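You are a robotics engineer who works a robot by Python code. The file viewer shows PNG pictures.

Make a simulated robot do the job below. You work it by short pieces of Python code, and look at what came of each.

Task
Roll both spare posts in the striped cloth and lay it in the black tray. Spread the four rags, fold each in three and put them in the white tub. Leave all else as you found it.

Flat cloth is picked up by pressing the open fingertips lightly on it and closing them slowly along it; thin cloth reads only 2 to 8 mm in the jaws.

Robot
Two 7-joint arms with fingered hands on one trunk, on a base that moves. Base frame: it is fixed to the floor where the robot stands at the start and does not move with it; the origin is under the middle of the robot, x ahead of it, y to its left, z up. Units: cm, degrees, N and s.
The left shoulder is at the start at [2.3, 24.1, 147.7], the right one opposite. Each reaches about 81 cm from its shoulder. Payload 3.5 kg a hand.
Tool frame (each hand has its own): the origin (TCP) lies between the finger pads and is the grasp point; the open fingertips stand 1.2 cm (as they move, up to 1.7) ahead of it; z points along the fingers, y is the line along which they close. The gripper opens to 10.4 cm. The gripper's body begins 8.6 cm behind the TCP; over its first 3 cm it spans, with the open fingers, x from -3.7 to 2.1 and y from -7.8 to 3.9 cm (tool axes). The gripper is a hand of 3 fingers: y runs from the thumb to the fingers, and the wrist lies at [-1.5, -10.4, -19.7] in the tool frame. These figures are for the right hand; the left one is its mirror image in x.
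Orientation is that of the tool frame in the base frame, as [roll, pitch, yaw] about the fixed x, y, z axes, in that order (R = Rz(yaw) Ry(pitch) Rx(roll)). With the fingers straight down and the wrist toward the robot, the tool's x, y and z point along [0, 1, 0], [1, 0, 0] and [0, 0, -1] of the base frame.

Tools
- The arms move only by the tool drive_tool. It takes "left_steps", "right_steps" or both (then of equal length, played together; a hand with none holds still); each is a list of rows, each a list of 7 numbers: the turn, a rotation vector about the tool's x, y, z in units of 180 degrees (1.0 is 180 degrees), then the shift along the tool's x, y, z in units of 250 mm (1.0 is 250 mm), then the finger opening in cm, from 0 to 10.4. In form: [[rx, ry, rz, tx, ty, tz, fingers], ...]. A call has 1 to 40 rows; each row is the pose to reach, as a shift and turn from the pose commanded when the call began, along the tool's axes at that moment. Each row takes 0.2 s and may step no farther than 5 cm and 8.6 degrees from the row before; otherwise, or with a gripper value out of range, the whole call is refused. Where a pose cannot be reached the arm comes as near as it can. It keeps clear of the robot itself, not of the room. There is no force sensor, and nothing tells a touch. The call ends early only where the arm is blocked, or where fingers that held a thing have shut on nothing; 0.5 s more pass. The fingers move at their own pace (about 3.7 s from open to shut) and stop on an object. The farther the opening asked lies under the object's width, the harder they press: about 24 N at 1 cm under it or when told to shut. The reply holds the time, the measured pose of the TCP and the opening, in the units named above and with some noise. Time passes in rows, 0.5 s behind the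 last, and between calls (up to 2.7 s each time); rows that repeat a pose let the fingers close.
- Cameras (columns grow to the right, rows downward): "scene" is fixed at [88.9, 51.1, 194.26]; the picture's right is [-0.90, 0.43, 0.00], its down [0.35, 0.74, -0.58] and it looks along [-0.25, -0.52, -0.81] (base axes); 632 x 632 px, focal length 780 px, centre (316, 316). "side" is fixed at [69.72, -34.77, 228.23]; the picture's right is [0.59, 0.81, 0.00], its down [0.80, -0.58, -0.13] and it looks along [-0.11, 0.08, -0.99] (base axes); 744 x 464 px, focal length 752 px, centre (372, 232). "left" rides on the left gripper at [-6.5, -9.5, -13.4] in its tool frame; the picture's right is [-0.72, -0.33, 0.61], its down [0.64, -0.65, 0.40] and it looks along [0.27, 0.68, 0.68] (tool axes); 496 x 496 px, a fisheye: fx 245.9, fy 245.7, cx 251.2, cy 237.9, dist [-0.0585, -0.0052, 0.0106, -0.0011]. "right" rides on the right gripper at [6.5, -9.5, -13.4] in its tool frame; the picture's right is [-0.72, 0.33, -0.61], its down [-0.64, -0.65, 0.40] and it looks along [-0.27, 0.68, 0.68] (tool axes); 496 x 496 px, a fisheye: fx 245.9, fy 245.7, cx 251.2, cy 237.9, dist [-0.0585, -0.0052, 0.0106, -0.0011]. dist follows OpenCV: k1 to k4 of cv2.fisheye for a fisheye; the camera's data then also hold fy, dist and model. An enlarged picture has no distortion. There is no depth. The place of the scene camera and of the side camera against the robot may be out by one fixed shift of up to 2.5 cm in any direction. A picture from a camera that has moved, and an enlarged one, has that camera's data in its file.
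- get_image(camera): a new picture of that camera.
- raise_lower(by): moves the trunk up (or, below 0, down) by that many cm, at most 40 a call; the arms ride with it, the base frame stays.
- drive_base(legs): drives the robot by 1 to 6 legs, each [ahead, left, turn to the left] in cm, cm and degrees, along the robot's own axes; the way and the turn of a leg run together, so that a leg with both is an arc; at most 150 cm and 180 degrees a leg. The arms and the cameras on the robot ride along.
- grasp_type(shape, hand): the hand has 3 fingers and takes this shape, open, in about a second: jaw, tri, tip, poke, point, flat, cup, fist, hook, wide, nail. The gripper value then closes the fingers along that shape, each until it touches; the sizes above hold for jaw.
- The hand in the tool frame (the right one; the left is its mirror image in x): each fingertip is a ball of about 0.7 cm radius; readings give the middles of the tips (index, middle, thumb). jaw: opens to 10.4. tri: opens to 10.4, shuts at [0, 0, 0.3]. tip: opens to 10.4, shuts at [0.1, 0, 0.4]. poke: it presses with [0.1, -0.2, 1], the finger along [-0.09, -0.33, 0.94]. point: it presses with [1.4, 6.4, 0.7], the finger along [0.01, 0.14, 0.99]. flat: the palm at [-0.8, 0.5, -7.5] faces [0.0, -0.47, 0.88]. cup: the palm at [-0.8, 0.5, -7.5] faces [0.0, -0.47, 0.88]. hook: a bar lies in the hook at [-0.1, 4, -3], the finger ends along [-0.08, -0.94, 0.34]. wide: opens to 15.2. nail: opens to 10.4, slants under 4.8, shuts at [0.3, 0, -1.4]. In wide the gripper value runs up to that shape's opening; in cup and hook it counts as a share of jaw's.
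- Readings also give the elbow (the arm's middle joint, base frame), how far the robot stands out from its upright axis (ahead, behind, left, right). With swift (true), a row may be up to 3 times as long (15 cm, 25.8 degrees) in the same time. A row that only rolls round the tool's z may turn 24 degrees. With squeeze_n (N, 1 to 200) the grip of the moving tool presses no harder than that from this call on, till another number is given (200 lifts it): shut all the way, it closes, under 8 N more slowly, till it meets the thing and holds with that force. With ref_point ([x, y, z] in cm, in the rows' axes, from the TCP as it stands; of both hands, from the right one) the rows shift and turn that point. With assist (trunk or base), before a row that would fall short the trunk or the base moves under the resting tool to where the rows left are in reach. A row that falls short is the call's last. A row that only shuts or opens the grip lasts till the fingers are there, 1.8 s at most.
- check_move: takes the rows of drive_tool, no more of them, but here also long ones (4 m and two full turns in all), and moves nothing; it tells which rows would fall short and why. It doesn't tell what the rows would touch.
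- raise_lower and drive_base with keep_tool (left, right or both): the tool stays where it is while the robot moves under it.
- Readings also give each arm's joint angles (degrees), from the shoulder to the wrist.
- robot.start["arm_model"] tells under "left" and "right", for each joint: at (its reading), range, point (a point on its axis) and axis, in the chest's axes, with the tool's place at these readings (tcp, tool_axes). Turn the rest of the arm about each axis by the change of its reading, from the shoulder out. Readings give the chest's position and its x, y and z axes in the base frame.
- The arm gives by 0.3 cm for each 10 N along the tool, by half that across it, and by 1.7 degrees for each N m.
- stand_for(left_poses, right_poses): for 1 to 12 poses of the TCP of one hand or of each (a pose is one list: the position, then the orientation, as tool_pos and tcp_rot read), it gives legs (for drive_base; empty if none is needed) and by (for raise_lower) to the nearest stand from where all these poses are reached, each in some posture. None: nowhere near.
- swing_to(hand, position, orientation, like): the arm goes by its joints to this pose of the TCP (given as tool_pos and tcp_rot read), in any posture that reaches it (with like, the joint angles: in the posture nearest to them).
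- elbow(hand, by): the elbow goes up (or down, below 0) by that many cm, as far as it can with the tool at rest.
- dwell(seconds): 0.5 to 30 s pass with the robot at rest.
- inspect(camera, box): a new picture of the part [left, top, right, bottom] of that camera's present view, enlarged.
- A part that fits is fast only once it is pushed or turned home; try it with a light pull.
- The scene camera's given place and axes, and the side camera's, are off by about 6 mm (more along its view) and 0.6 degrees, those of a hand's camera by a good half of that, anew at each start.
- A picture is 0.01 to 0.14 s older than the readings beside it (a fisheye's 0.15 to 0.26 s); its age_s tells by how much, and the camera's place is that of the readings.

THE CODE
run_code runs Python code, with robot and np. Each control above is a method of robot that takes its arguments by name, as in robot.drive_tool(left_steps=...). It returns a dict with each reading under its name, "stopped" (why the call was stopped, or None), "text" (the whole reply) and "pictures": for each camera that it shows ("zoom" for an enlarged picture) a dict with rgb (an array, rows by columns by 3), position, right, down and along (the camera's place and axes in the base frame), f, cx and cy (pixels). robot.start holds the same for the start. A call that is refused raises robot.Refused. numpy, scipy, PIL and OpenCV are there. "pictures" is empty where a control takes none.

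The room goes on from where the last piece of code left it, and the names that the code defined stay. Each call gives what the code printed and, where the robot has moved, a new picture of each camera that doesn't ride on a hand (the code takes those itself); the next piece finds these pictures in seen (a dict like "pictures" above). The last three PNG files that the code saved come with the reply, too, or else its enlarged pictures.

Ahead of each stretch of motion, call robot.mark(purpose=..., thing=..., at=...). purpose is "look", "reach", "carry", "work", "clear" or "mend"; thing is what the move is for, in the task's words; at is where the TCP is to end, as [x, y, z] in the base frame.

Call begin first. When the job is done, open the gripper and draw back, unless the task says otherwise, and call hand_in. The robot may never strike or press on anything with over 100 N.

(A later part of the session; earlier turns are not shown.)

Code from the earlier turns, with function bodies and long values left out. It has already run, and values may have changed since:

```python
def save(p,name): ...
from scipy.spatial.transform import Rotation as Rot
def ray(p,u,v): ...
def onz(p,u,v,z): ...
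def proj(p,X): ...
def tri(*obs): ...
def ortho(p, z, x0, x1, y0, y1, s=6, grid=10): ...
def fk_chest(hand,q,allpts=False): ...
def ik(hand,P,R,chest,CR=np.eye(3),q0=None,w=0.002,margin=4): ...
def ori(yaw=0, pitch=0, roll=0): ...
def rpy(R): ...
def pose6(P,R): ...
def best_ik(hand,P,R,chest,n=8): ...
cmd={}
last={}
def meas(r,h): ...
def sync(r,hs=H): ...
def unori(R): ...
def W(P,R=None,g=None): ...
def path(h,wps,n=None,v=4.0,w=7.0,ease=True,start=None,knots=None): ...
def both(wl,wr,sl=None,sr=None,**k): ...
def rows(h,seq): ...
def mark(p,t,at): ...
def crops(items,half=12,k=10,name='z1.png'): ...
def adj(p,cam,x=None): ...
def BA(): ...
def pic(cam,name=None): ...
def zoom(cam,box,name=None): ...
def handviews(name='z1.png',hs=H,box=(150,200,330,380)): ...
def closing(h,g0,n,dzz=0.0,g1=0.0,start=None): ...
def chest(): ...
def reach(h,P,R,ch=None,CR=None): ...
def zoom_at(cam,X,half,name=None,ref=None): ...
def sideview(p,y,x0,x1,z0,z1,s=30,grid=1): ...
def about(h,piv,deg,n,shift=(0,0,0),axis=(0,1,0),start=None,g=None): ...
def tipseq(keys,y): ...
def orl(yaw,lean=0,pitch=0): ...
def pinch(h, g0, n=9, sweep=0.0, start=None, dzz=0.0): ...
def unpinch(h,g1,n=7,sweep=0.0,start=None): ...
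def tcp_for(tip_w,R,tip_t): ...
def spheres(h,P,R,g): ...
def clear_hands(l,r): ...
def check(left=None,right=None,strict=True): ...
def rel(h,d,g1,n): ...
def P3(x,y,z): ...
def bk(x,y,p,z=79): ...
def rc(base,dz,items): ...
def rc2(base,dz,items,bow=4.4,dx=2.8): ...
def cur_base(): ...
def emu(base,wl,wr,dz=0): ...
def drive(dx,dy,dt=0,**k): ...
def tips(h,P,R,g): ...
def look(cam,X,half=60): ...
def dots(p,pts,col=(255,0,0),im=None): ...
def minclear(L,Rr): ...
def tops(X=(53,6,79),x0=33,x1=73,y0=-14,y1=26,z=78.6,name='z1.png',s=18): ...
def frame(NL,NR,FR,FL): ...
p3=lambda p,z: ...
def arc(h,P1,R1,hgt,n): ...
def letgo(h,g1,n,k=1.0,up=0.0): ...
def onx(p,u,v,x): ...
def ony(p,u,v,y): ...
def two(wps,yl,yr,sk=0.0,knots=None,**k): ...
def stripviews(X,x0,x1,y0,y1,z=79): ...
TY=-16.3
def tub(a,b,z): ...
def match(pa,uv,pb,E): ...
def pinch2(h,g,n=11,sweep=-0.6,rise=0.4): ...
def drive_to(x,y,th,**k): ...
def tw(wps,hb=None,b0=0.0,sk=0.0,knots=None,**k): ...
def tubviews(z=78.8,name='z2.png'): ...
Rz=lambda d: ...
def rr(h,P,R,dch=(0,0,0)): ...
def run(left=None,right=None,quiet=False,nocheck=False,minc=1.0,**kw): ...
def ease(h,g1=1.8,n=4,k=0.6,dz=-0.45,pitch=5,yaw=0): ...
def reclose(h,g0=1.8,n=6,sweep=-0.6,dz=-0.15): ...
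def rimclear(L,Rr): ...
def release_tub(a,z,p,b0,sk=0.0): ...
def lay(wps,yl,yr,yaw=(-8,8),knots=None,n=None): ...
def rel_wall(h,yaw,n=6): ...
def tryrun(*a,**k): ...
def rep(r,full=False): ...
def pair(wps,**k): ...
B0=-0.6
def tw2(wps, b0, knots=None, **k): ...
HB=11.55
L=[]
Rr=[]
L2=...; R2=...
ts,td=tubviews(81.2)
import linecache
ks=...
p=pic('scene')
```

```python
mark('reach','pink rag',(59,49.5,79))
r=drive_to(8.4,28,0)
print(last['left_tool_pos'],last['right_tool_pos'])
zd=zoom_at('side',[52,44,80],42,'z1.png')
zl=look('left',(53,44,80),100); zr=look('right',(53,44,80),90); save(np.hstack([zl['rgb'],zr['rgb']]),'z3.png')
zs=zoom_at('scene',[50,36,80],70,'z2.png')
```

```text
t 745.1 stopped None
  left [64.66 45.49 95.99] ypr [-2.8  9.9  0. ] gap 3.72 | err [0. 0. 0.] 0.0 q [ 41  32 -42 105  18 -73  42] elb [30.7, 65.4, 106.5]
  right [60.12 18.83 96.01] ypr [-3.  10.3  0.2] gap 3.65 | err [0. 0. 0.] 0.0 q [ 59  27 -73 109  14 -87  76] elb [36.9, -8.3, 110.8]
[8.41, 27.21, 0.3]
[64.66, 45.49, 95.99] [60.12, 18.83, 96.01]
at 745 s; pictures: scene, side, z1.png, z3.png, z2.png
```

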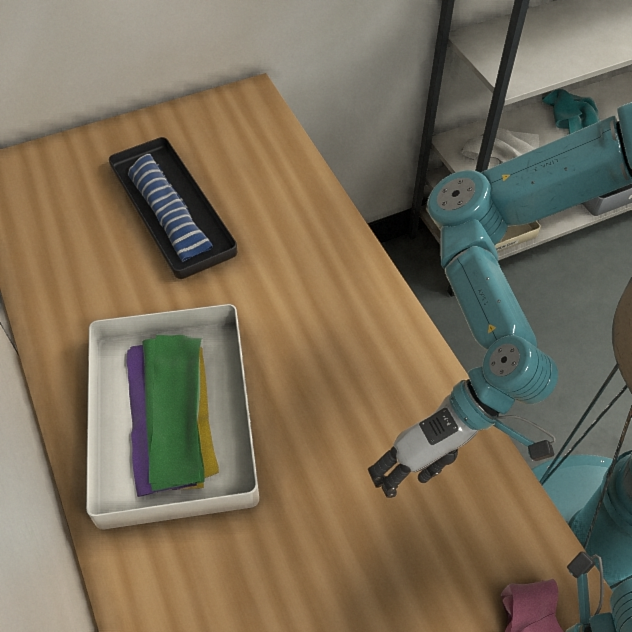

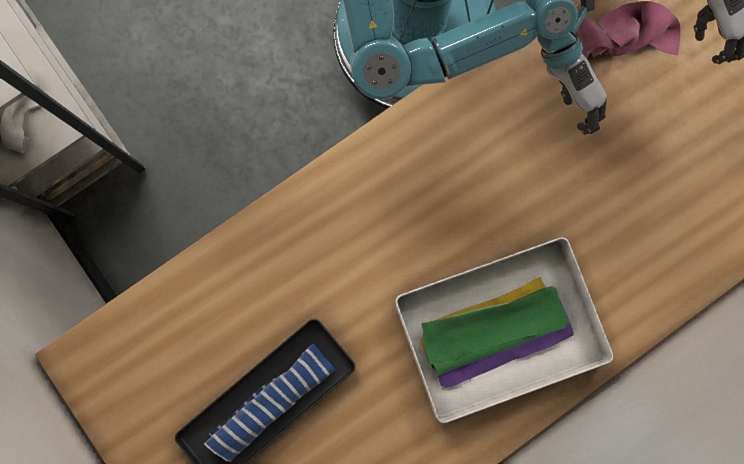

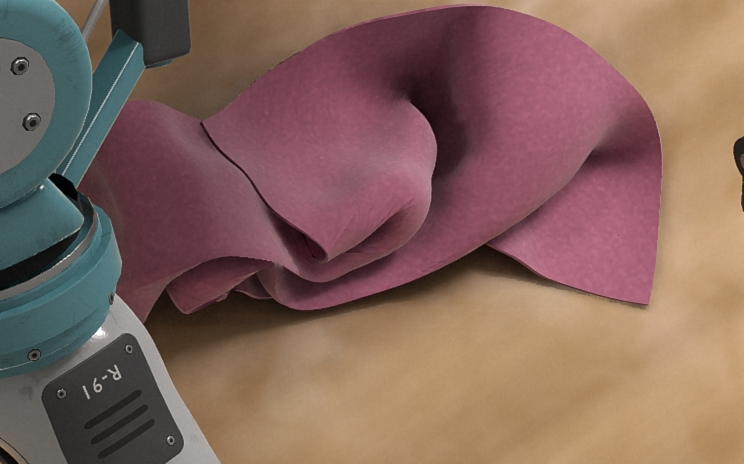

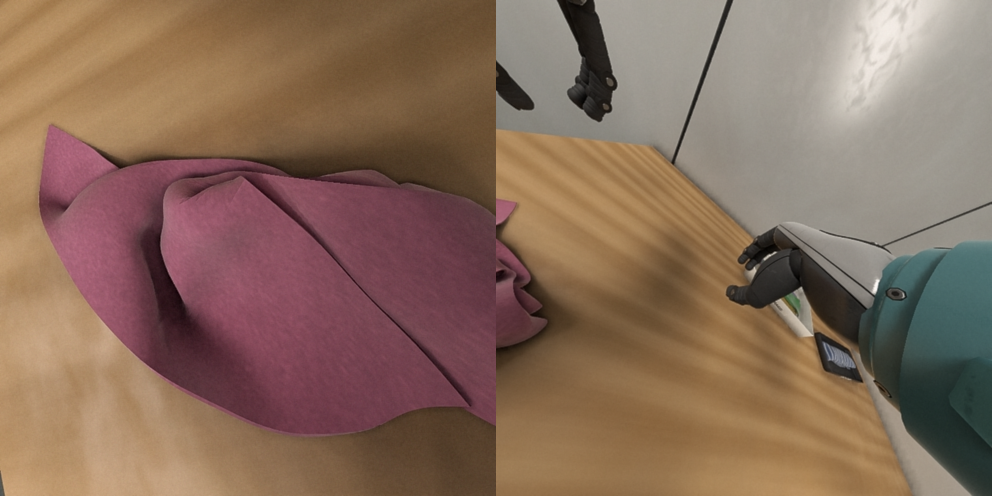

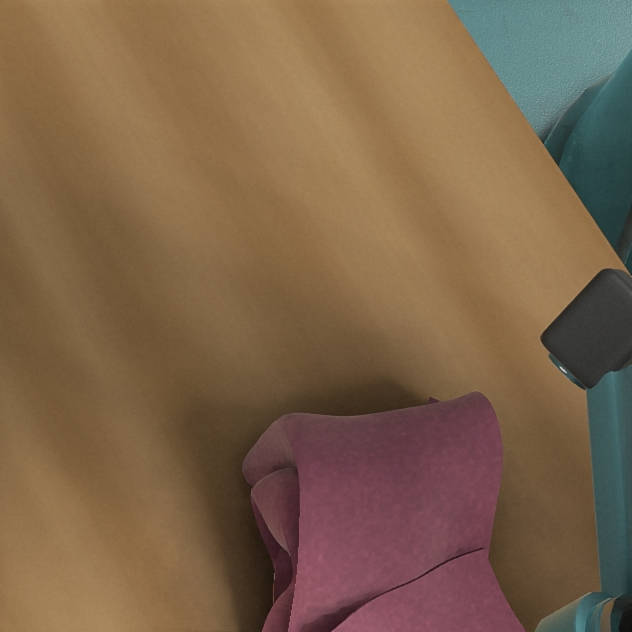

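```python
A,e=tri((zd,650,305),(zl,51,124),(zr,517-496,203)); print('A',A,e)
B,e=tri((zd,202,123),(zl,468,405),(zs,484,548)); print('B',B,e)
Cu,e=tri((zd,327,261),(zl,241,177)); print('cusp',Cu,e)
Ed=[(650,305),(658,220),(661,150),(645,100),(610,60),(560,25),(500,7),(450,4),(390,14),(330,37),(270,72),(202,123)]
pts=[A]
for uv in [(41,170),(41,215),(60,268),(100,325),(150,370),(220,412),(300,436),(370,428),(420,410)]:
    X,e=match(zl,uv,zd,Ed); print(uv,X.round(2),e); pts.append(X)
pts.append(B); pts=np.array(pts); print('len',np.linalg.norm(np.diff(pts,axis=0),axis=1).sum())
E2=[(202,123),(215,146),(245,172),(268,207),(300,232),(327,261)]
for uv in [(440,372),(400,327),(350,277),(300,225)]:
    print(uv,match(zl,uv,zd,E2))
b1=look('left',B,35); b2=look('right',B,40); b3=zoom_at('scene',B,35); b4=zoom_at('side',B,20)
save(np.hstack([b1['rgb'],b2['rgb']]),'z1.png'); save(b3,'z2.png'); save(b4,'z3.png')
```

```text
A [61.34 50.26 78.16] [0.29, 0.29, 0.17]
B [46.61 39.5  81.78] [0.04, 0.12, 0.08]
cusp [53.37 39.84 81.95] [0.12, 0.12]
(41, 170) [59.14 53.94 76.03] [0.01, 0.01]
(41, 215) [57.07 58.81 70.23] [0.0, 0.0]
(60, 268) [53.08 52.59 82.49] [0.01, 0.01]
(100, 325) [50.67 51.35 82.75] [0.02, 0.02]
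(150, 370) [49.1  49.45 83.36] [0.01, 0.01]
(220, 412) [47.46 47.77 81.88] [0.0, 0.0]
(300, 436) [47.74 44.23 86.19] [0.07, 0.07]
(370, 428) [49.42 41.21 93.86] [0.0, 0.0]
(420, 410) [50.25 40.04 97.13] [0.0, 0.0]
len 68.35705294088685
(440, 372) (array([47.2 , 39.32, 82.  ]), [0.0, 0.0])
(400, 327) (array([48.21, 39.24, 82.23]), [0.01, 0.01])
(350, 277) (array([49.52, 39.29, 82.38]), [0.01, 0.01])
(300, 225) (array([51.16, 39.29, 82.4 ]), [0.01, 0.01])
at 745 s; pictures: z1.png, z2.png, z3.png
```

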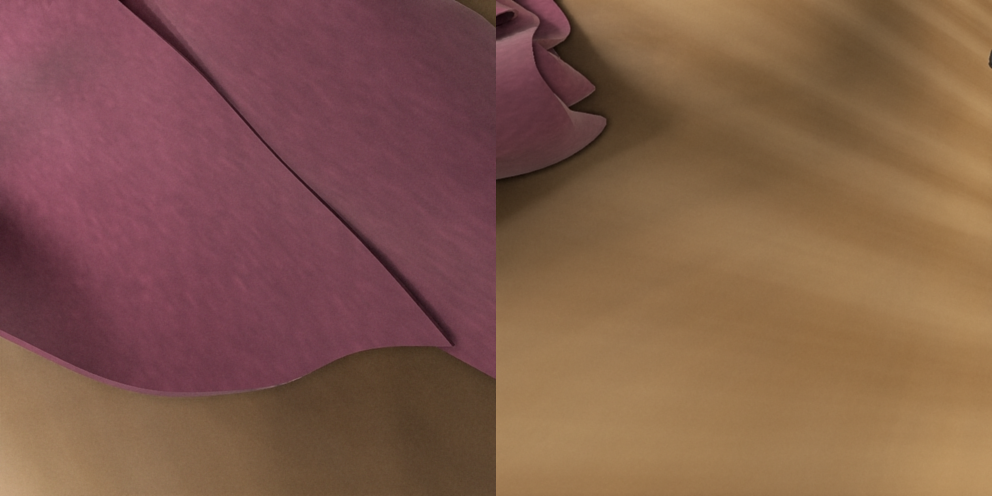

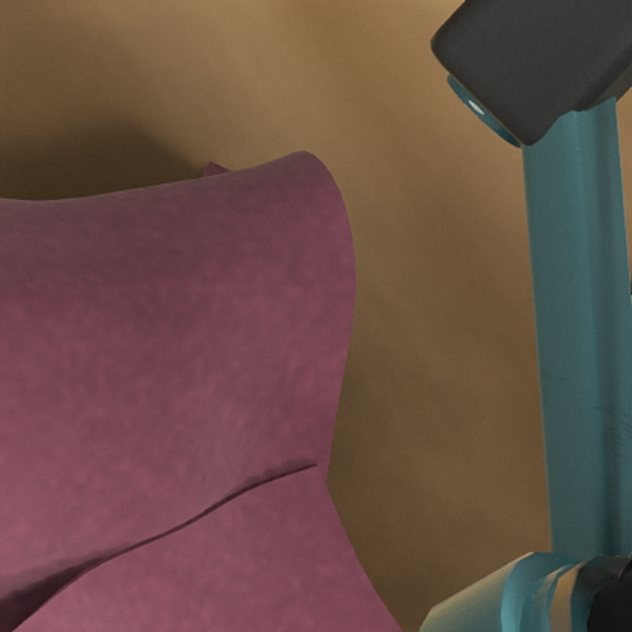

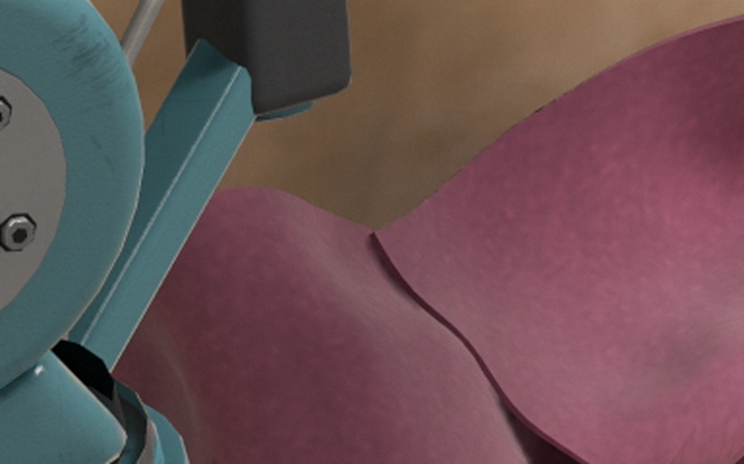

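```python
Es=[(373,232),(410,215),(440,192),(480,155),(540,108),(620,65),(744,17)]
El=[(455,345),(400,346),(360,352),(300,378),(230,392),(150,395),(80,375),(0,330)]
for uv in [(327,482),(345,520),(365,565),(385,600),(403,630)]:
    print(uv,[ (x[0].round(2),x[1]) for x in (match(b3,uv,b4,Es),match(b3,uv,b1,El))])
# lower layer edge
Es2=[(373,232),(340,220),(300,197),(270,188),(225,190)]
for uv in [(330,440),(340,380),(353,310),(355,250)]:
    print('low',uv,match(b3,uv,b4,Es2))
a1=zoom_at('side',A+[-3,0,0],20); a2=look('left',A+[-3,0,0],30)
save(np.hstack([ortho(a1,78.3,53,65,44,56,s=40,grid=2),ortho(a2,78.3,53,65,44,56,s=40,grid=2)]),'z1.png')
save(np.hstack([ortho(b4,82.1,42,54,36,48,s=40,grid=2),ortho(b1,82.1,42,54,36,48,s=40,grid=2),ortho(b3,82.1,42,54,36,48,s=40,grid=2)]),'z2.png')
for y in (-93,-105,-120,-131): print(y,reach('left',(58.7,50.2,79),ori(y,0)))
for y,p in ((20,25),(20,35),(30,35),(10,30)): print(y,p,reach('right',(47.5,42.8,82),ori(y,p)))
```

```text
(327, 482) [(array([46.51, 39.81, 81.31]), [0.0, 0.0]), (array([46.3 , 39.75, 80.77]), [0.0, 0.0])]
(345, 520) [(array([46.67, 40.41, 81.53]), [0.0, 0.0]), (array([46.32, 40.32, 80.61]), [0.0, 0.0])]
(365, 565) [(array([46.58, 41.03, 80.99]), [0.0, 0.0]), (array([46.22, 40.95, 80.07]), [0.0, 0.0])]
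(385, 600) [(array([46.52, 41.57, 80.8 ]), [0.0, 0.0]), (array([46.08, 41.47, 79.6 ]), [0.0, 0.0])]
(403, 630) [(array([46.44, 42.03, 80.55]), [0.0, 0.0]), (array([45.98, 41.93, 79.33]), [0.0, 0.0])]
low (330, 440) (array([46.28, 39.36, 81.76]), [0.0, 0.0])
low (340, 380) (array([45.87, 38.75, 82.42]), [0.0, 0.0])
low (353, 310) (array([45.36, 38.06, 83.15]), [0.0, 0.0])
low (355, 250) (array([44.9 , 37.36, 83.39]), [0.0, 0.0])
-93 (43, array([ 61.,  31., -81.,  45., -63.,  62.,  82.]))
-105 (28, array([ 62.,  23., -78.,  30., -66.,  74.,  68.]))
-120 None
-131 None
20 25 (4, array([ -1., -19., -46.,  79., -58., -37.,  48.]))
20 35 (11, array([  4., -12., -56.,  75., -75., -38.,  75.]))
30 35 (4, array([ -7., -19., -36.,  80., -58., -12.,  38.]))
10 30 (7, array([  7., -16., -60.,  71., -70., -54.,  77.]))
at 745 s; pictures: z1.png, z2.png
```

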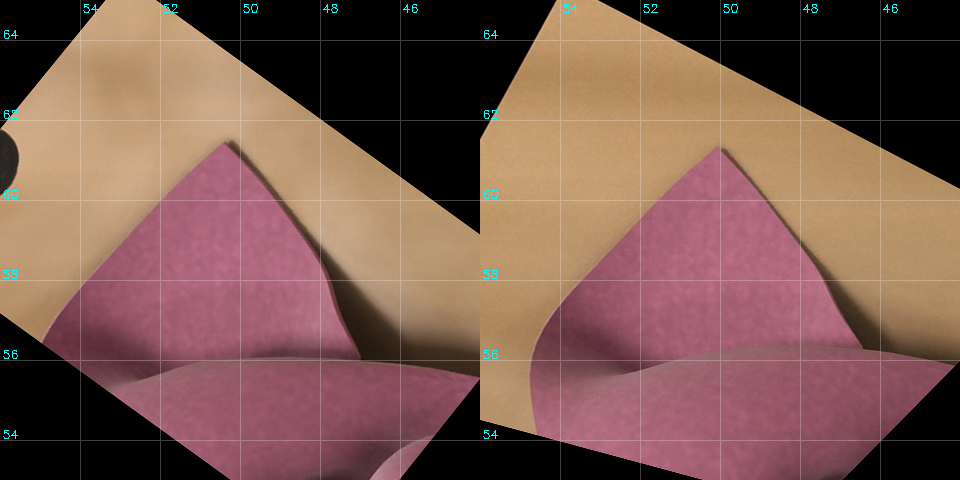

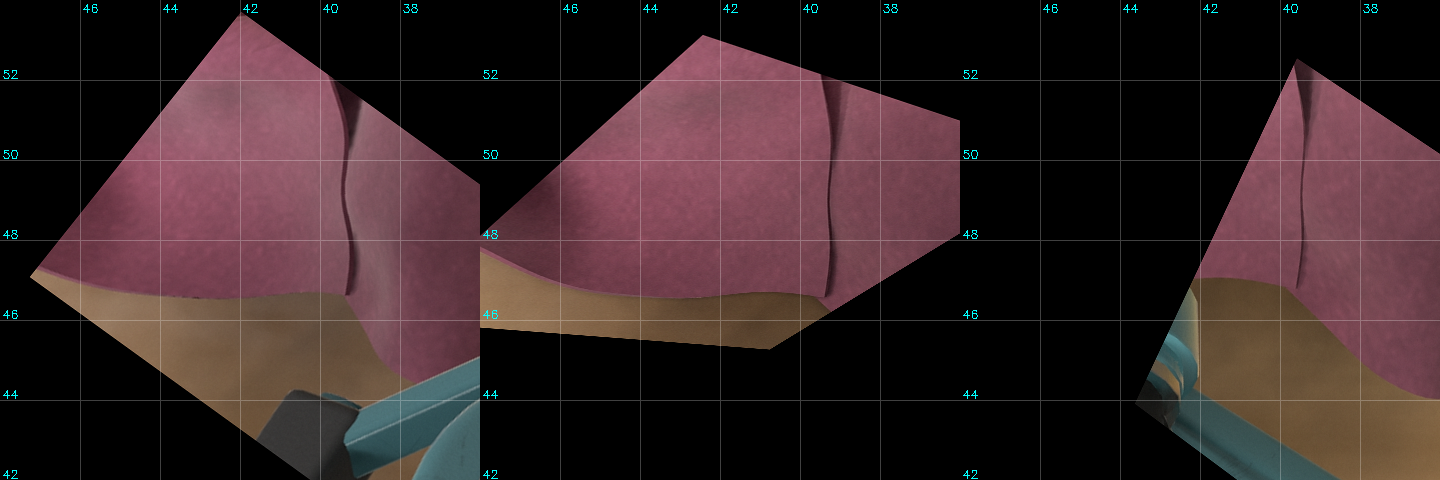

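```python
ch0,CR0=chest(); b0_=cur_base(); print(ch0,b0_)
def chest_at(x,y,th):
    Rr=Rot.from_euler('z',th-b0_[2],degrees=True).as_matrix()
    return np.array([x,y,0])+Rr@(ch0-[b0_[0],b0_[1],0]),Rr@CR0
PA=(58.3,50.4,79.05); PB=(47.3,42.6,80.8)
for st in [(8.4,27.2,0.3),(8.4,36,0),(8.4,44,0),(4,40,0),(8.4,44,-15),(8.4,52,-15),(10,52,-25),(4,46,-10)]:
    c,CRr=chest_at(*st)
    print(st,[reach('left',PA,ori(y,0),c,CRr) for y in (-95,-110)],[reach('right',PB,ori(y,p),c,CRr) for y,p in ((10,15),(10,25))])
```

```text
[ 11.48  26.81 126.81] [ 8.41 27.21  0.3 ]
(8.4, 27.2, 0.3) [(43, array([ 61.,  31., -81.,  45., -63.,  64.,  80.])), (23, array([  54.,   11.,  -12.,   25.,   50.,  -91., -120.]))] [(6, array([ 14., -17., -61.,  73., -44., -63.,  63.])), (4, array([  5., -19., -54.,  71., -67., -51.,  70.]))]
(8.4, 36, 0) [(49, array([ 63.,  26., -87.,  51., -65.,  56.,  92.])), (33, array([ 63.,  17., -82.,  35., -67.,  70.,  74.]))] [(4, array([ -8., -19., -35.,  92., -47., -45.,  32.])), (4, array([-13., -19., -33.,  90., -64., -30.,  45.]))]
(8.4, 44, 0) [(39, array([ 64.,  16., -90.,  48., -67.,  51.,  99.])), (27, array([ 64.,   6., -82.,  29., -69.,  67.,  78.]))] [(4, array([-16., -19., -22., 105., -30., -39.,   7.])), (4, array([-21., -19., -20., 103., -34., -22.,  11.]))]
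(4, 40, 0) [None, None] [(4, array([ -4., -19., -26.,  93., -36., -43.,  20.])), (4, array([ -9., -19., -24.,  91., -47., -27.,  28.]))]
(8.4, 44, -15) [(59, array([ 42.,  37., -56.,  73.,  88., -56., -67.])), (60, array([ 61.,  37., -87.,  64., -65.,  53.,  92.]))] [(4, array([ -9., -19., -32.,  94., -27., -40.,   5.])), (4, array([-14., -19., -29.,  93., -28., -23.,   3.]))]
(8.4, 52, -15) [(49, array([ 46.,  26., -58.,  67.,  81., -56., -60.])), (48, array([ 64.,  25., -90.,  57., -66.,  51.,  98.]))] [(13, array([ -8., -10., -26., 103., -11., -44.,  -4.])), (15, array([-12.,  -8., -25., 101.,  -9., -27.,  -5.]))]
(10, 52, -25) [(60, array([ 37.,  43., -57.,  84.,  80., -48., -50.])), (43, array([ 29.,  30., -33.,  77.,  73., -72., -72.]))] [(12, array([ -5., -11., -33.,  98.,  -9., -44.,  -7.])), (16, array([ -8.,  -7., -33.,  97.,  -6., -28.,  -8.]))]
(4, 46, -10) [(44, array([ 63.,  23., -85.,  46., -65.,  51.,  98.])), (20, array([  56.,    2.,  -11.,   22.,   48.,  -81., -107.]))] [(7, array([ -2., -16., -27.,  93., -23., -42.,   7.])), (4, array([ -8., -19., -22.,  92., -22., -25.,  -1.]))]
at 745 s; pictures: none, as the robot has not moved
```

```python
RA=ori(-98,0); PA=np.array([58.45,50.15,79.05]); print(tips('left',PA,RA,3.1).round(2))
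RB=ori(22,18); gB=4.0
th=np.array([45.3,41.6,80.0]); PB=th-tips('right',(0,0,0),RB,gB)[2]; print(PB,tips('right',PB,RB,gB).round(2))
wl=[W((62,49,90),ori(-55,4),3.2),W(PA+[0.6,0,5],RA,3.1)]
wr=[W((51,32,92),ori(18,14),4.0),W(PB+[-2.2,-0.8,5.5],RB,gB)]
L,Rr=both(wl,wr,knots=[1.2,1],n=18)
L2,R2=both([W(PA,RA,3.1)],[W(PB,RB,gB)],sl=L[-1],sr=Rr[-1],n=4)
print(minclear(L+L2,Rr+R2))
check(L+L2,Rr+R2,strict=False)
```

```text
[[57.54 47.99 78.65]
 [59.22 47.75 78.65]
 [58.77 52.4  78.75]]
[47.61 42.53 81.13] [[49.9  44.11 81.59]
 [50.54 42.53 81.59]
 [45.3  41.6  80.  ]]
(np.float64(5.4), array([57., 46., 82.]), array([50., 44., 83.]))
check: every row is in reach
at 745 s; pictures: scene, side
```

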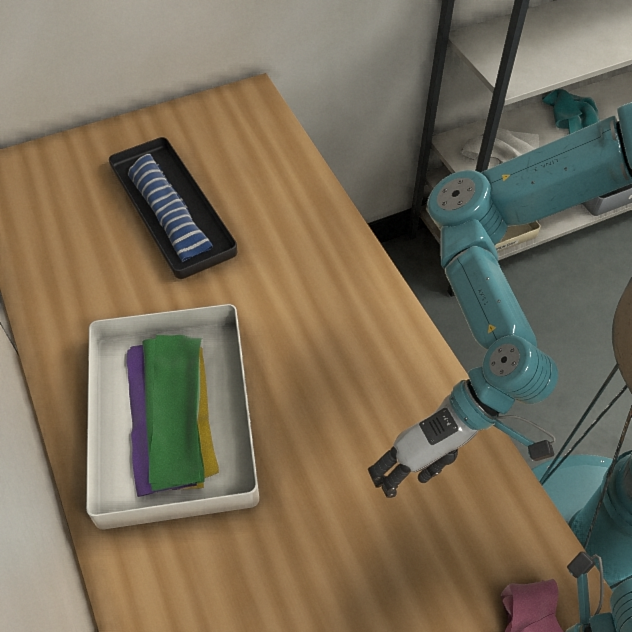

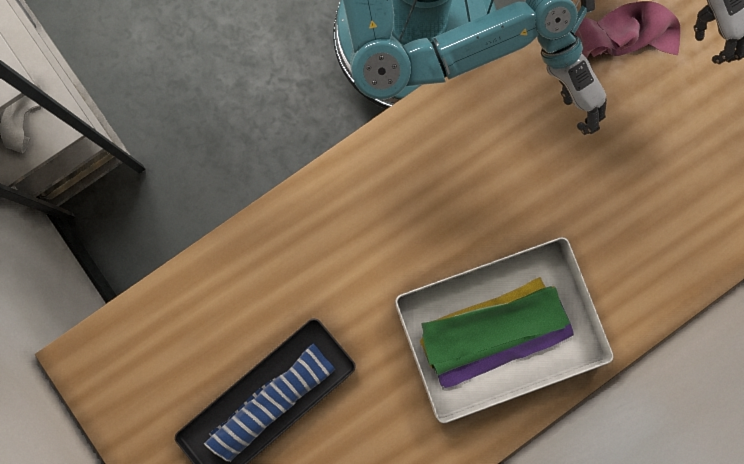

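```python
RB=ori(22,27); PB=th-tips('right',(0,0,0),RB,gB)[2]; print(PB,tips('right',PB,RB,gB).round(2))
wl=[W((62,49,90),ori(-55,4),3.2),W(PA+[0.6,0,4.5],RA,3.1)]
wr=[W((51,32,92),ori(18,18),4.0),W(PB+[-2.4,-0.9,4.5],RB,gB)]
L,Rr=both(wl,wr,knots=[1.2,1],n=18)
L2,R2=both([W(PA,RA,3.1)],[W(PB,RB,gB)],sl=L[-1],sr=Rr[-1],n=4)
check(L+L2,Rr+R2)
mark('reach','pink rag, two corners',PA)
run(L,Rr)
c1=look('right',(48,43,81),60); c2=look('left',(57.5,50,79),60)
save(np.hstack([c1['rgb'],c2['rgb']]),'z1.png')
c3=look('left',(49,44,82),50); c4=look('right',(55,48,81),60)
save(np.hstack([c3['rgb'],c4['rgb']]),'z2.png')
```

```text
[47.42 42.46 81.5 ] [[49.61 43.99 82.38]
 [50.25 42.41 82.38]
 [45.3  41.6  80.  ]]
check: every row is in reach
check: every row is in reach
t 749.8 stopped None
  left [59.04 50.09 83.55] ypr [-98.1   0.2   0.2] gap 3.35 | err [-0.01 -0.06  0.  ] 0.3 q [ 54  30 -52  52  92 -78 -93] elb [35.1, 64.0, 110.2]
  right [44.99 41.47 86.  ] ypr [22. 27. -0.] gap 3.89 | err [-0.03 -0.09 -0.  ] 0.0 q [  43    0 -100   94  -26  -78   88] elb [31.8, 5.7, 102.7]
at 750 s; pictures: scene, side, z1.png, z2.png
```

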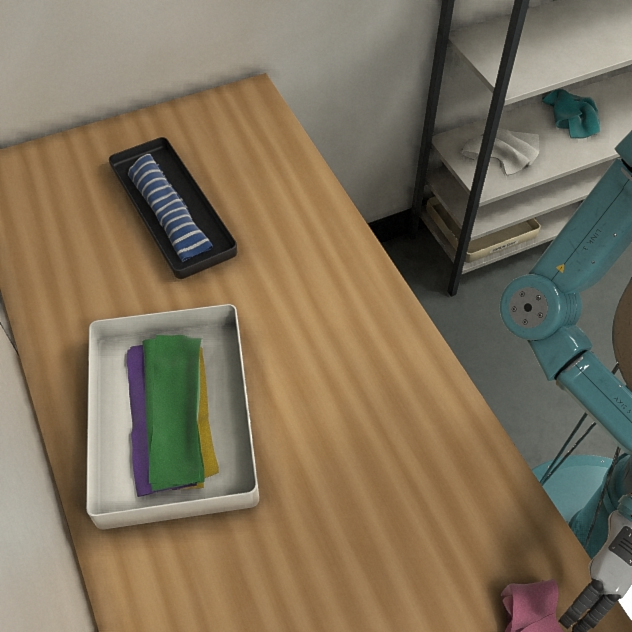

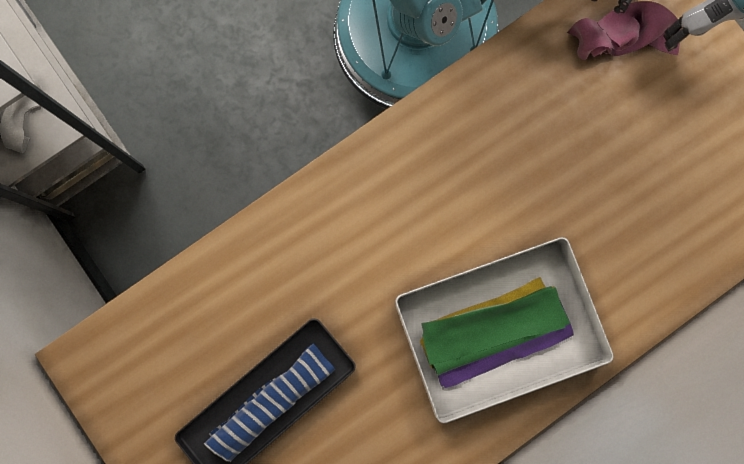

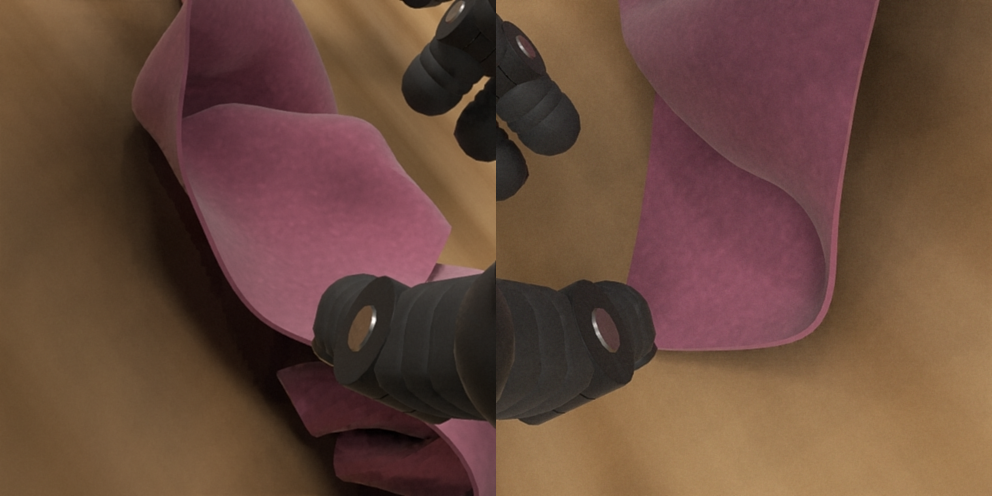

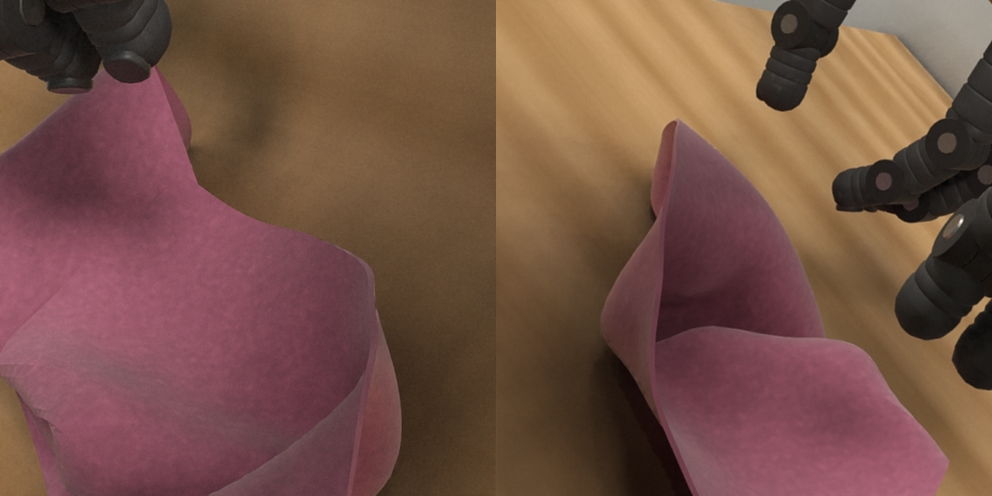

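```python
Ezl=[(41,170),(41,215),(60,268),(100,325),(150,370),(220,412),(300,436),(370,428),(420,410),(468,405)]
for uv in [(186,20),(182,130),(187,190),(215,260),(250,310),(280,332),(310,345)]:
    print(uv,[(x[0].round(2),x[1]) for x in (match(c1,uv,zl,Ezl),match(c1,uv,zd,Ed))])
c5=look('right',(48,42,80.5),45)
im=dots(c5,tips('right',PB,RB,gB)); im=dots(c5,[B],(0,255,0),im)
c6=look('left',(58.5,50,79),45); im2=dots(c6,tips('left',PA,RA,3.1)); im2=dots(c6,[A],(0,255,0),im2)
save(np.hstack([im,im2]),'z1.png')
d1=zoom_at('side',(53,45,80),36); im=dots(d1,tips('right',PB,RB,gB)); im=dots(d1,tips('left',PA,RA,3.1),im=im); save(im,'z2.png')
```

```text
(186, 20) [(array([48.07, 48.32, 82.52]), [0.01, 0.01]), (array([61.19, 52.67, 74.6 ]), [0.0, 0.0])]
(182, 130) [(array([46.73, 46.05, 81.26]), [0.0, 0.0]), (array([46.81, 46.08, 81.21]), [0.01, 0.01])]
(187, 190) [(array([46.31, 44.82, 80.59]), [0.02, 0.02]), (array([46.48, 44.88, 80.47]), [0.02, 0.02])]
(215, 260) [(array([46.1 , 43.13, 80.1 ]), [0.01, 0.01]), (array([46.28, 43.15, 79.97]), [0.03, 0.03])]
(250, 310) [(array([46.13, 41.67, 79.94]), [0.01, 0.01]), (array([46.31, 41.66, 79.78]), [0.02, 0.02])]
(280, 332) [(array([46.22, 40.83, 80.13]), [0.01, 0.01]), (array([46.35, 40.82, 80.02]), [0.01, 0.01])]
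(310, 345) [(array([46.27, 40.13, 80.51]), [0.0, 0.0]), (array([46.41, 40.16, 80.43]), [0.05, 0.05])]
at 750 s; pictures: z1.png, z2.png
```

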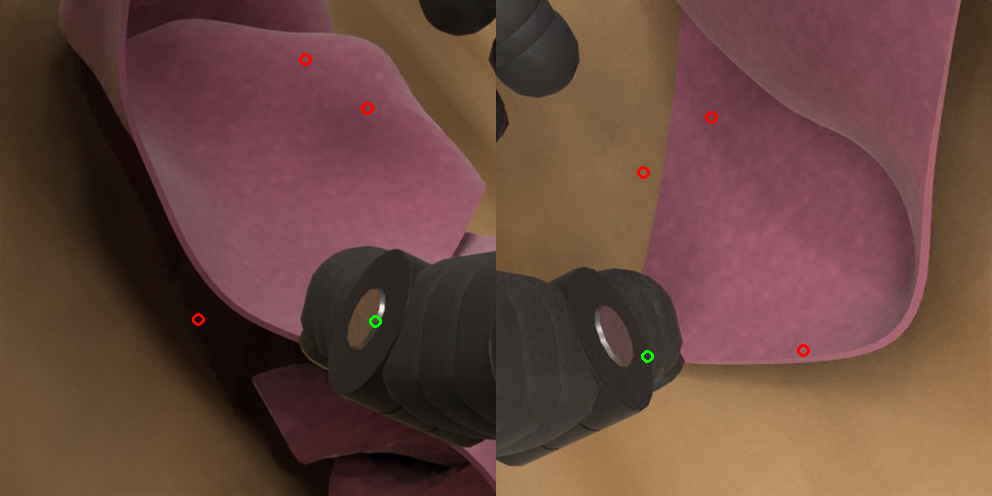

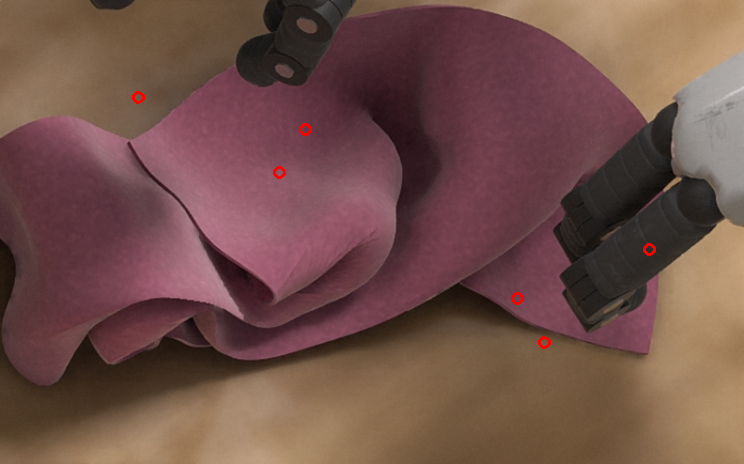

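```python
print(onz(c5,253,378,78.5),onz(c5,253,378,79.2))
RB=ori(20,20); th=np.array([44.9,41.0,79.15]); PB=th-tips('right',(0,0,0),RB,gB)[2]; print(PB,tips('right',PB,RB,gB).round(2))
PA=np.array([58.45,49.95,79.05])
L,Rr=both([W(PA+[0.3,0,2],RA,3.1),W(PA,RA,3.1)],[W(PB+[-0.7,-0.25,2],RB,gB),W(PB,RB,gB)],knots=[2,2],n=6)
run(L,Rr)
c5=look('right',(47.5,42,80.3),45); c6=look('left',(58.5,50,79),45)
save(np.hstack([c5['rgb'],c6['rgb']]),'z1.png')
d1=zoom_at('side',(53,45,80),36,'z2.png')
```

```text
[47.18 40.02 78.5 ] [46.37 40.12 79.2 ]
[47.21 41.84 80.36] [[49.53 43.32 80.92]
 [50.11 41.73 80.92]
 [44.9  41.   79.15]]
check: every row is in reach
t 751.5 stopped None
  left [58.51 49.94 79.22] ypr [-98.1   0.3   0.2] gap 3.16 | err [ 0.06 -0.01  0.17] 0.4 q [  52   26  -52   42   92  -76 -100] elb [35.39, 61.9, 109.0]
  right [47.21 41.74 80.39] ypr [19.9 20.   0.2] gap 3.89 | err [ 0.   -0.1   0.03] 0.2 q [ 37  -3 -92  79 -25 -67  84] elb [29.4, 7.4, 101.3]
at 752 s; pictures: scene, side, z1.png, z2.png
```

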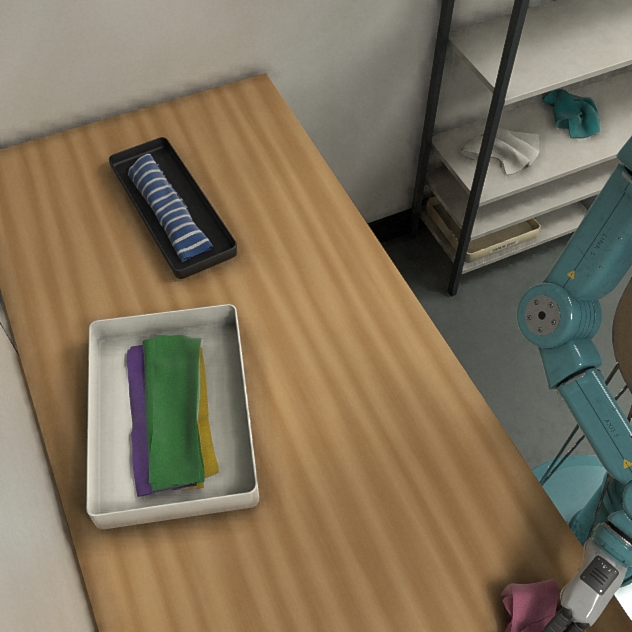

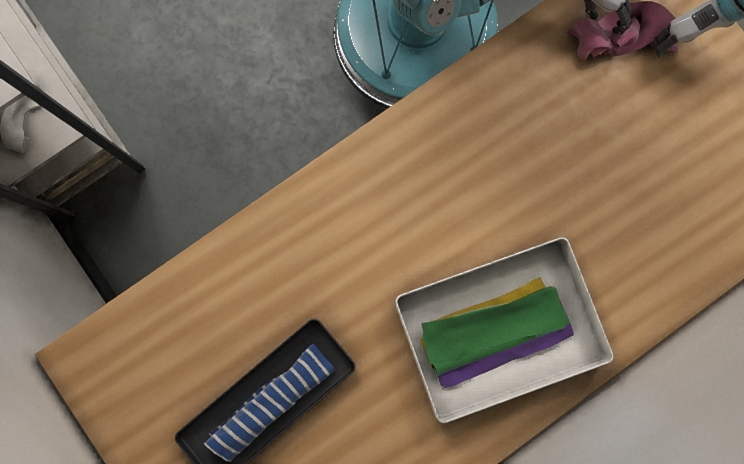

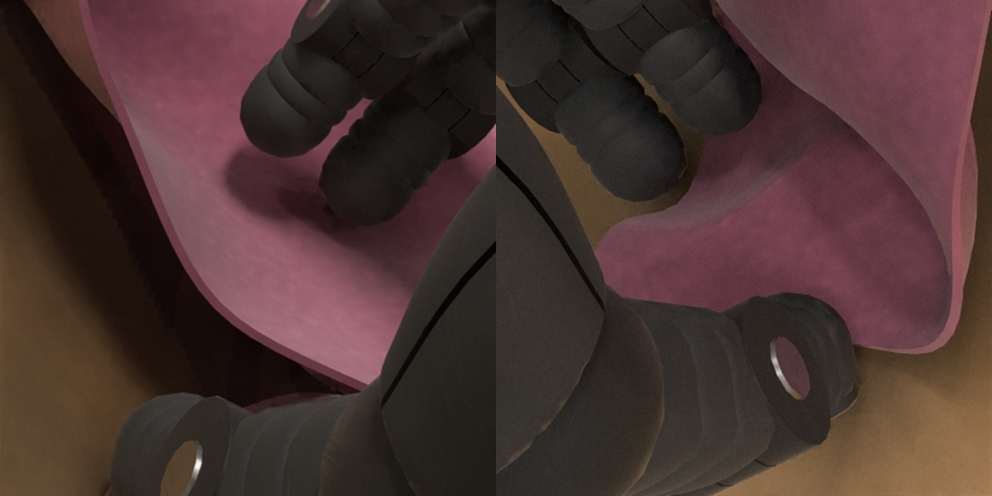

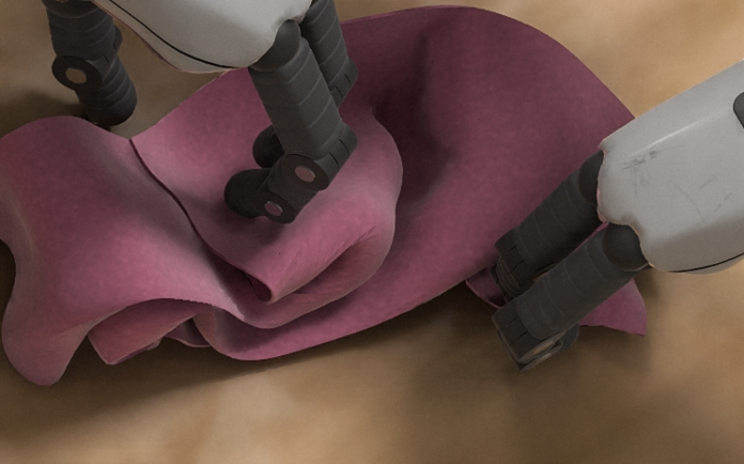

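```python
gs=np.linspace(4.0,0,12)[1:]
K=np.array([[0,46.7,41.65,79.45,9],[1.5,46.45,41.55,79.2,12],[2.8,46.0,41.4,79.02,19],[4.0,44.9,41.0,79.15,20]])
Rr=[]
for g in gs:
    x,y,z,p=[np.interp(g,K[:,0],K[:,i]) for i in (1,2,3,4)]; R=ori(20,p)
    Rr.append((np.array([x,y,z])-tips('right',(0,0,0),R,g)[2],R,float(g)))
L=pinch2('left',(PA+[0,0,0.05],RA,3.1),n=11,sweep=-0.4,rise=0.35)
run(L,Rr,squeeze_n=20)
print(last['left_fingertips'],last['right_fingertips'])
c5=look('right',cmd['right'][0],45); c6=look('left',cmd['left'][0],45)
save(np.hstack([c5['rgb'],c6['rgb']]),'z1.png')
d1=zoom_at('side',(53,45,80),36,'z2.png')
```

```text
check: every row is in reach
t 754.3 stopped None
  left [58.53 50.57 79.42] ypr [-98.1   0.2   0.2] gap 0.85 | err [-0.01  0.01 -0.03] 0.3 q [  52   26  -52   42   92  -76 -101] elb [35.3, 62.2, 109.1]
  right [47.28 41.72 79.87] ypr [20.   9.  -0.1] gap 0.85 | err [-0.04 -0.16  0.01] 0.1 q [ 39  -5 -87  77 -10 -68  74] elb [30.5, 8.5, 102.19]
[[-0.71, 1.03, 0.32], [1.1, 0.93, 0.37], [-0.07, -0.52, 0.07]] [[0.58, 0.89, 0.29], [-1.16, 0.85, 0.22], [0.09, -0.17, -0.2]]
at 754 s; pictures: scene, side, z1.png, z2.png
```

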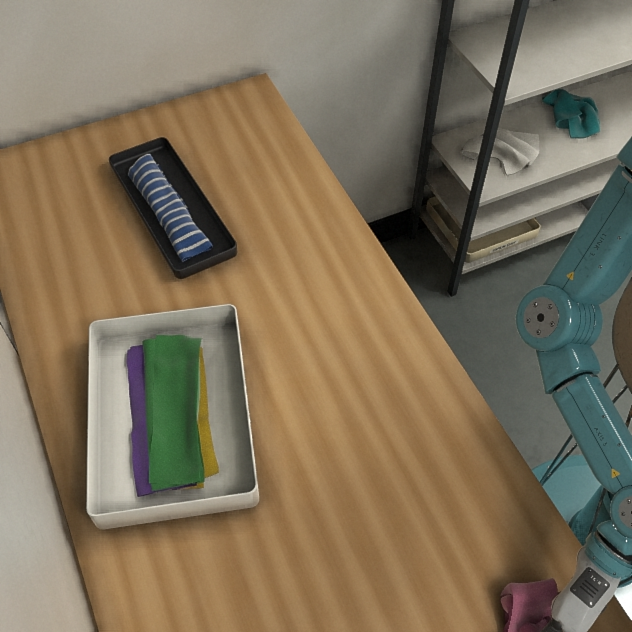

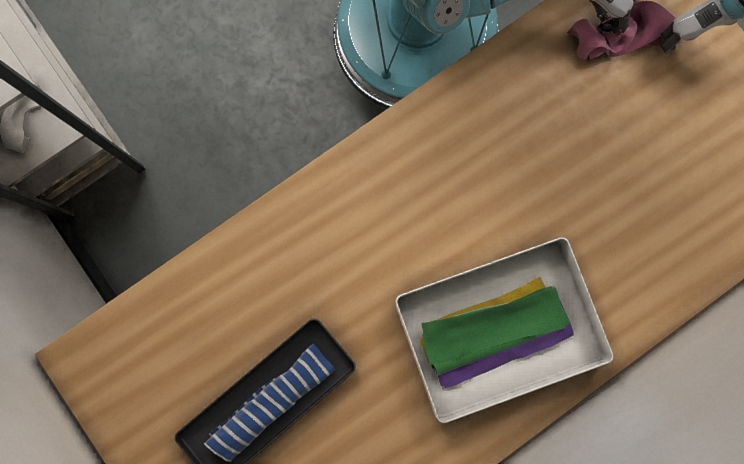

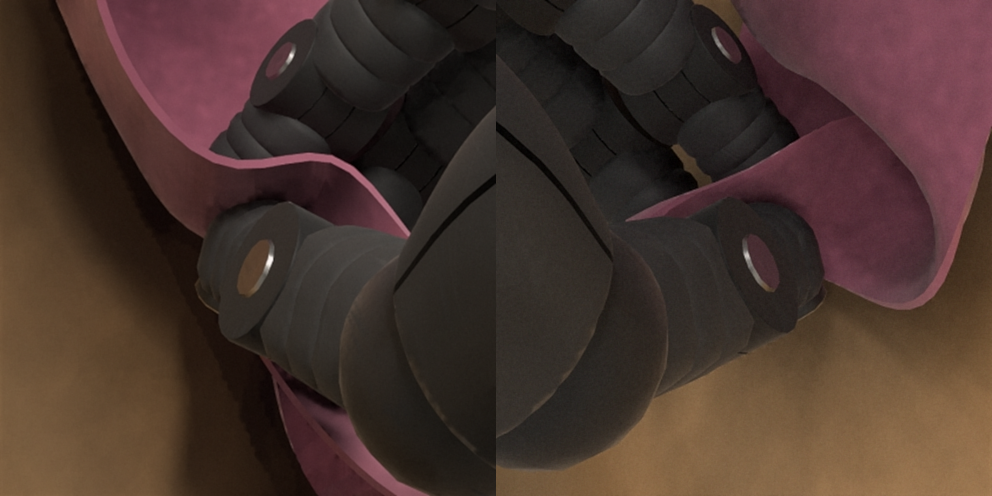

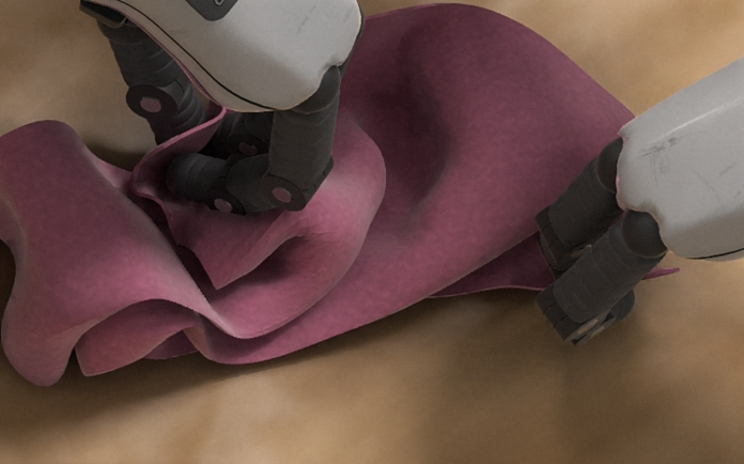

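```python
wl=[W((58.5,50,88),ori(-82,1)),W((61,45.5,99),ori(-42,6)),W((66,38.2,108),ori(6,12,-6))]
wr=[W((48.5,39.5,89),ori(20,10)),W((55,27.5,99.5),ori(18,11,4)),W((66,16.2,108),ori(12,12,8))]
Lw,Rw=both(wl,wr,knots=[1,1.25,1.35],n=24)
print([round(float(np.linalg.norm(a[0]-b[0])),1) for a,b in zip(Lw,Rw)],minclear(Lw,Rw))
mark('work','spread the pink rag',Rw[-1][0])
tryrun(Lw,Rw)
zs=zoom_at('scene',[66,27,94],115,'z1.png'); zd=zoom_at('side',[66,27,94],80,'z2.png')
zl=pic('left'); zr=pic('right'); save(np.hstack([zl['rgb'],zr['rgb']]),'z3.png')
```

```text
[14.2, 14.2, 14.2, 14.3, 14.3, 14.4, 14.5, 14.6, 15.0, 15.5, 16.2, 17.1, 17.9, 18.7, 19.2, 19.8, 20.2, 20.6, 20.9, 21.2, 21.5, 21.7, 21.9, 22.0] (np.float64(6.6), array([57., 47., 85.]), array([50., 43., 84.]))
check: every row is in reach
t 759.7 stopped None
  left [ 65.95  38.22 107.98] ypr [ 6.2 12.1 -5.9] gap 0.42 | err [-0.05  0.02 -0.02] 0.2 q [ 60  24 -49 106  20 -92  58] elb [37.9, 61.0, 111.9]
  right [ 66.02  16.11 108.  ] ypr [11.9 12.   8. ] gap 0.83 | err [ 0.02 -0.09  0.  ] 0.1 q [ 65  34 -54 105  39 -73  48] elb [37.3, -12.1, 115.0]
at 763 s; pictures: scene, side, z1.png, z2.png, z3.png
```

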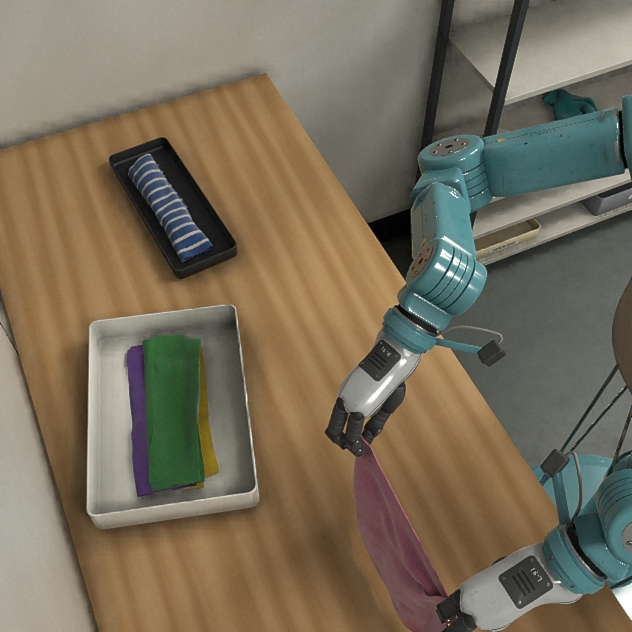

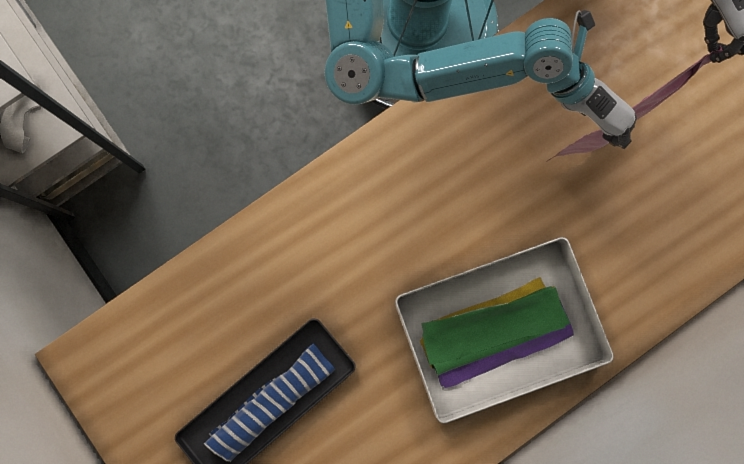

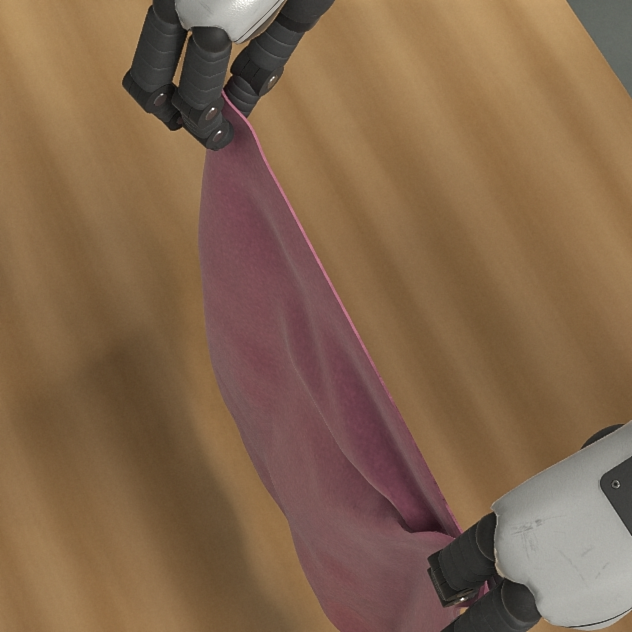

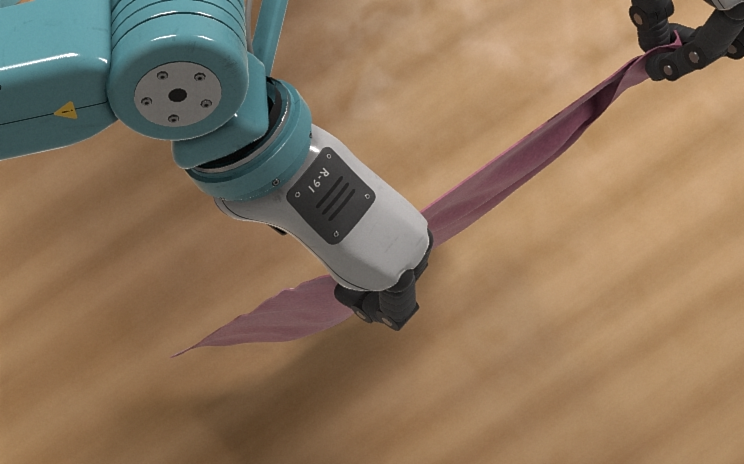

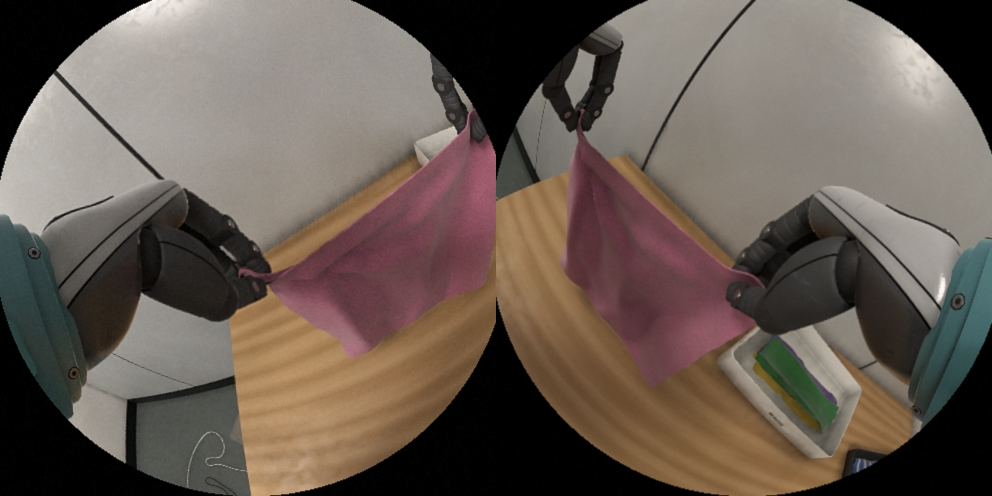

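```python
r=drive_to(8.4,8.4,0)
PL=cmd['left'][0]; PR=cmd['right'][0]
zs=zoom_at('scene',[66,8,94],115,'z1.png'); zd=zoom_at('side',[66,8,94],80,'z2.png')
zl=look('left',(66,8,93),125); zr=look('right',(66,12,95),110); save(np.hstack([zl['rgb'],zr['rgb']]),'z3.png')
```

```text
t 764.6 stopped None
  left [ 65.96  18.94 108.02] ypr [ 5.6 12.1 -5.9] gap 0.21 | err [0. 0. 0.] 0.0 q [ 60  24 -49 106  20 -92  58] elb [38.1, 42.0, 112.0]
  right [ 65.85  -3.12 108.01] ypr [11.5 12.   8. ] gap 0.83 | err [0. 0. 0.] 0.0 q [ 65  34 -54 105  39 -73  48] elb [36.9, -31.1, 115.0]
[8.26, 8.03, 0.1]
at 766 s; pictures: scene, side, z1.png, z2.png, z3.png
```

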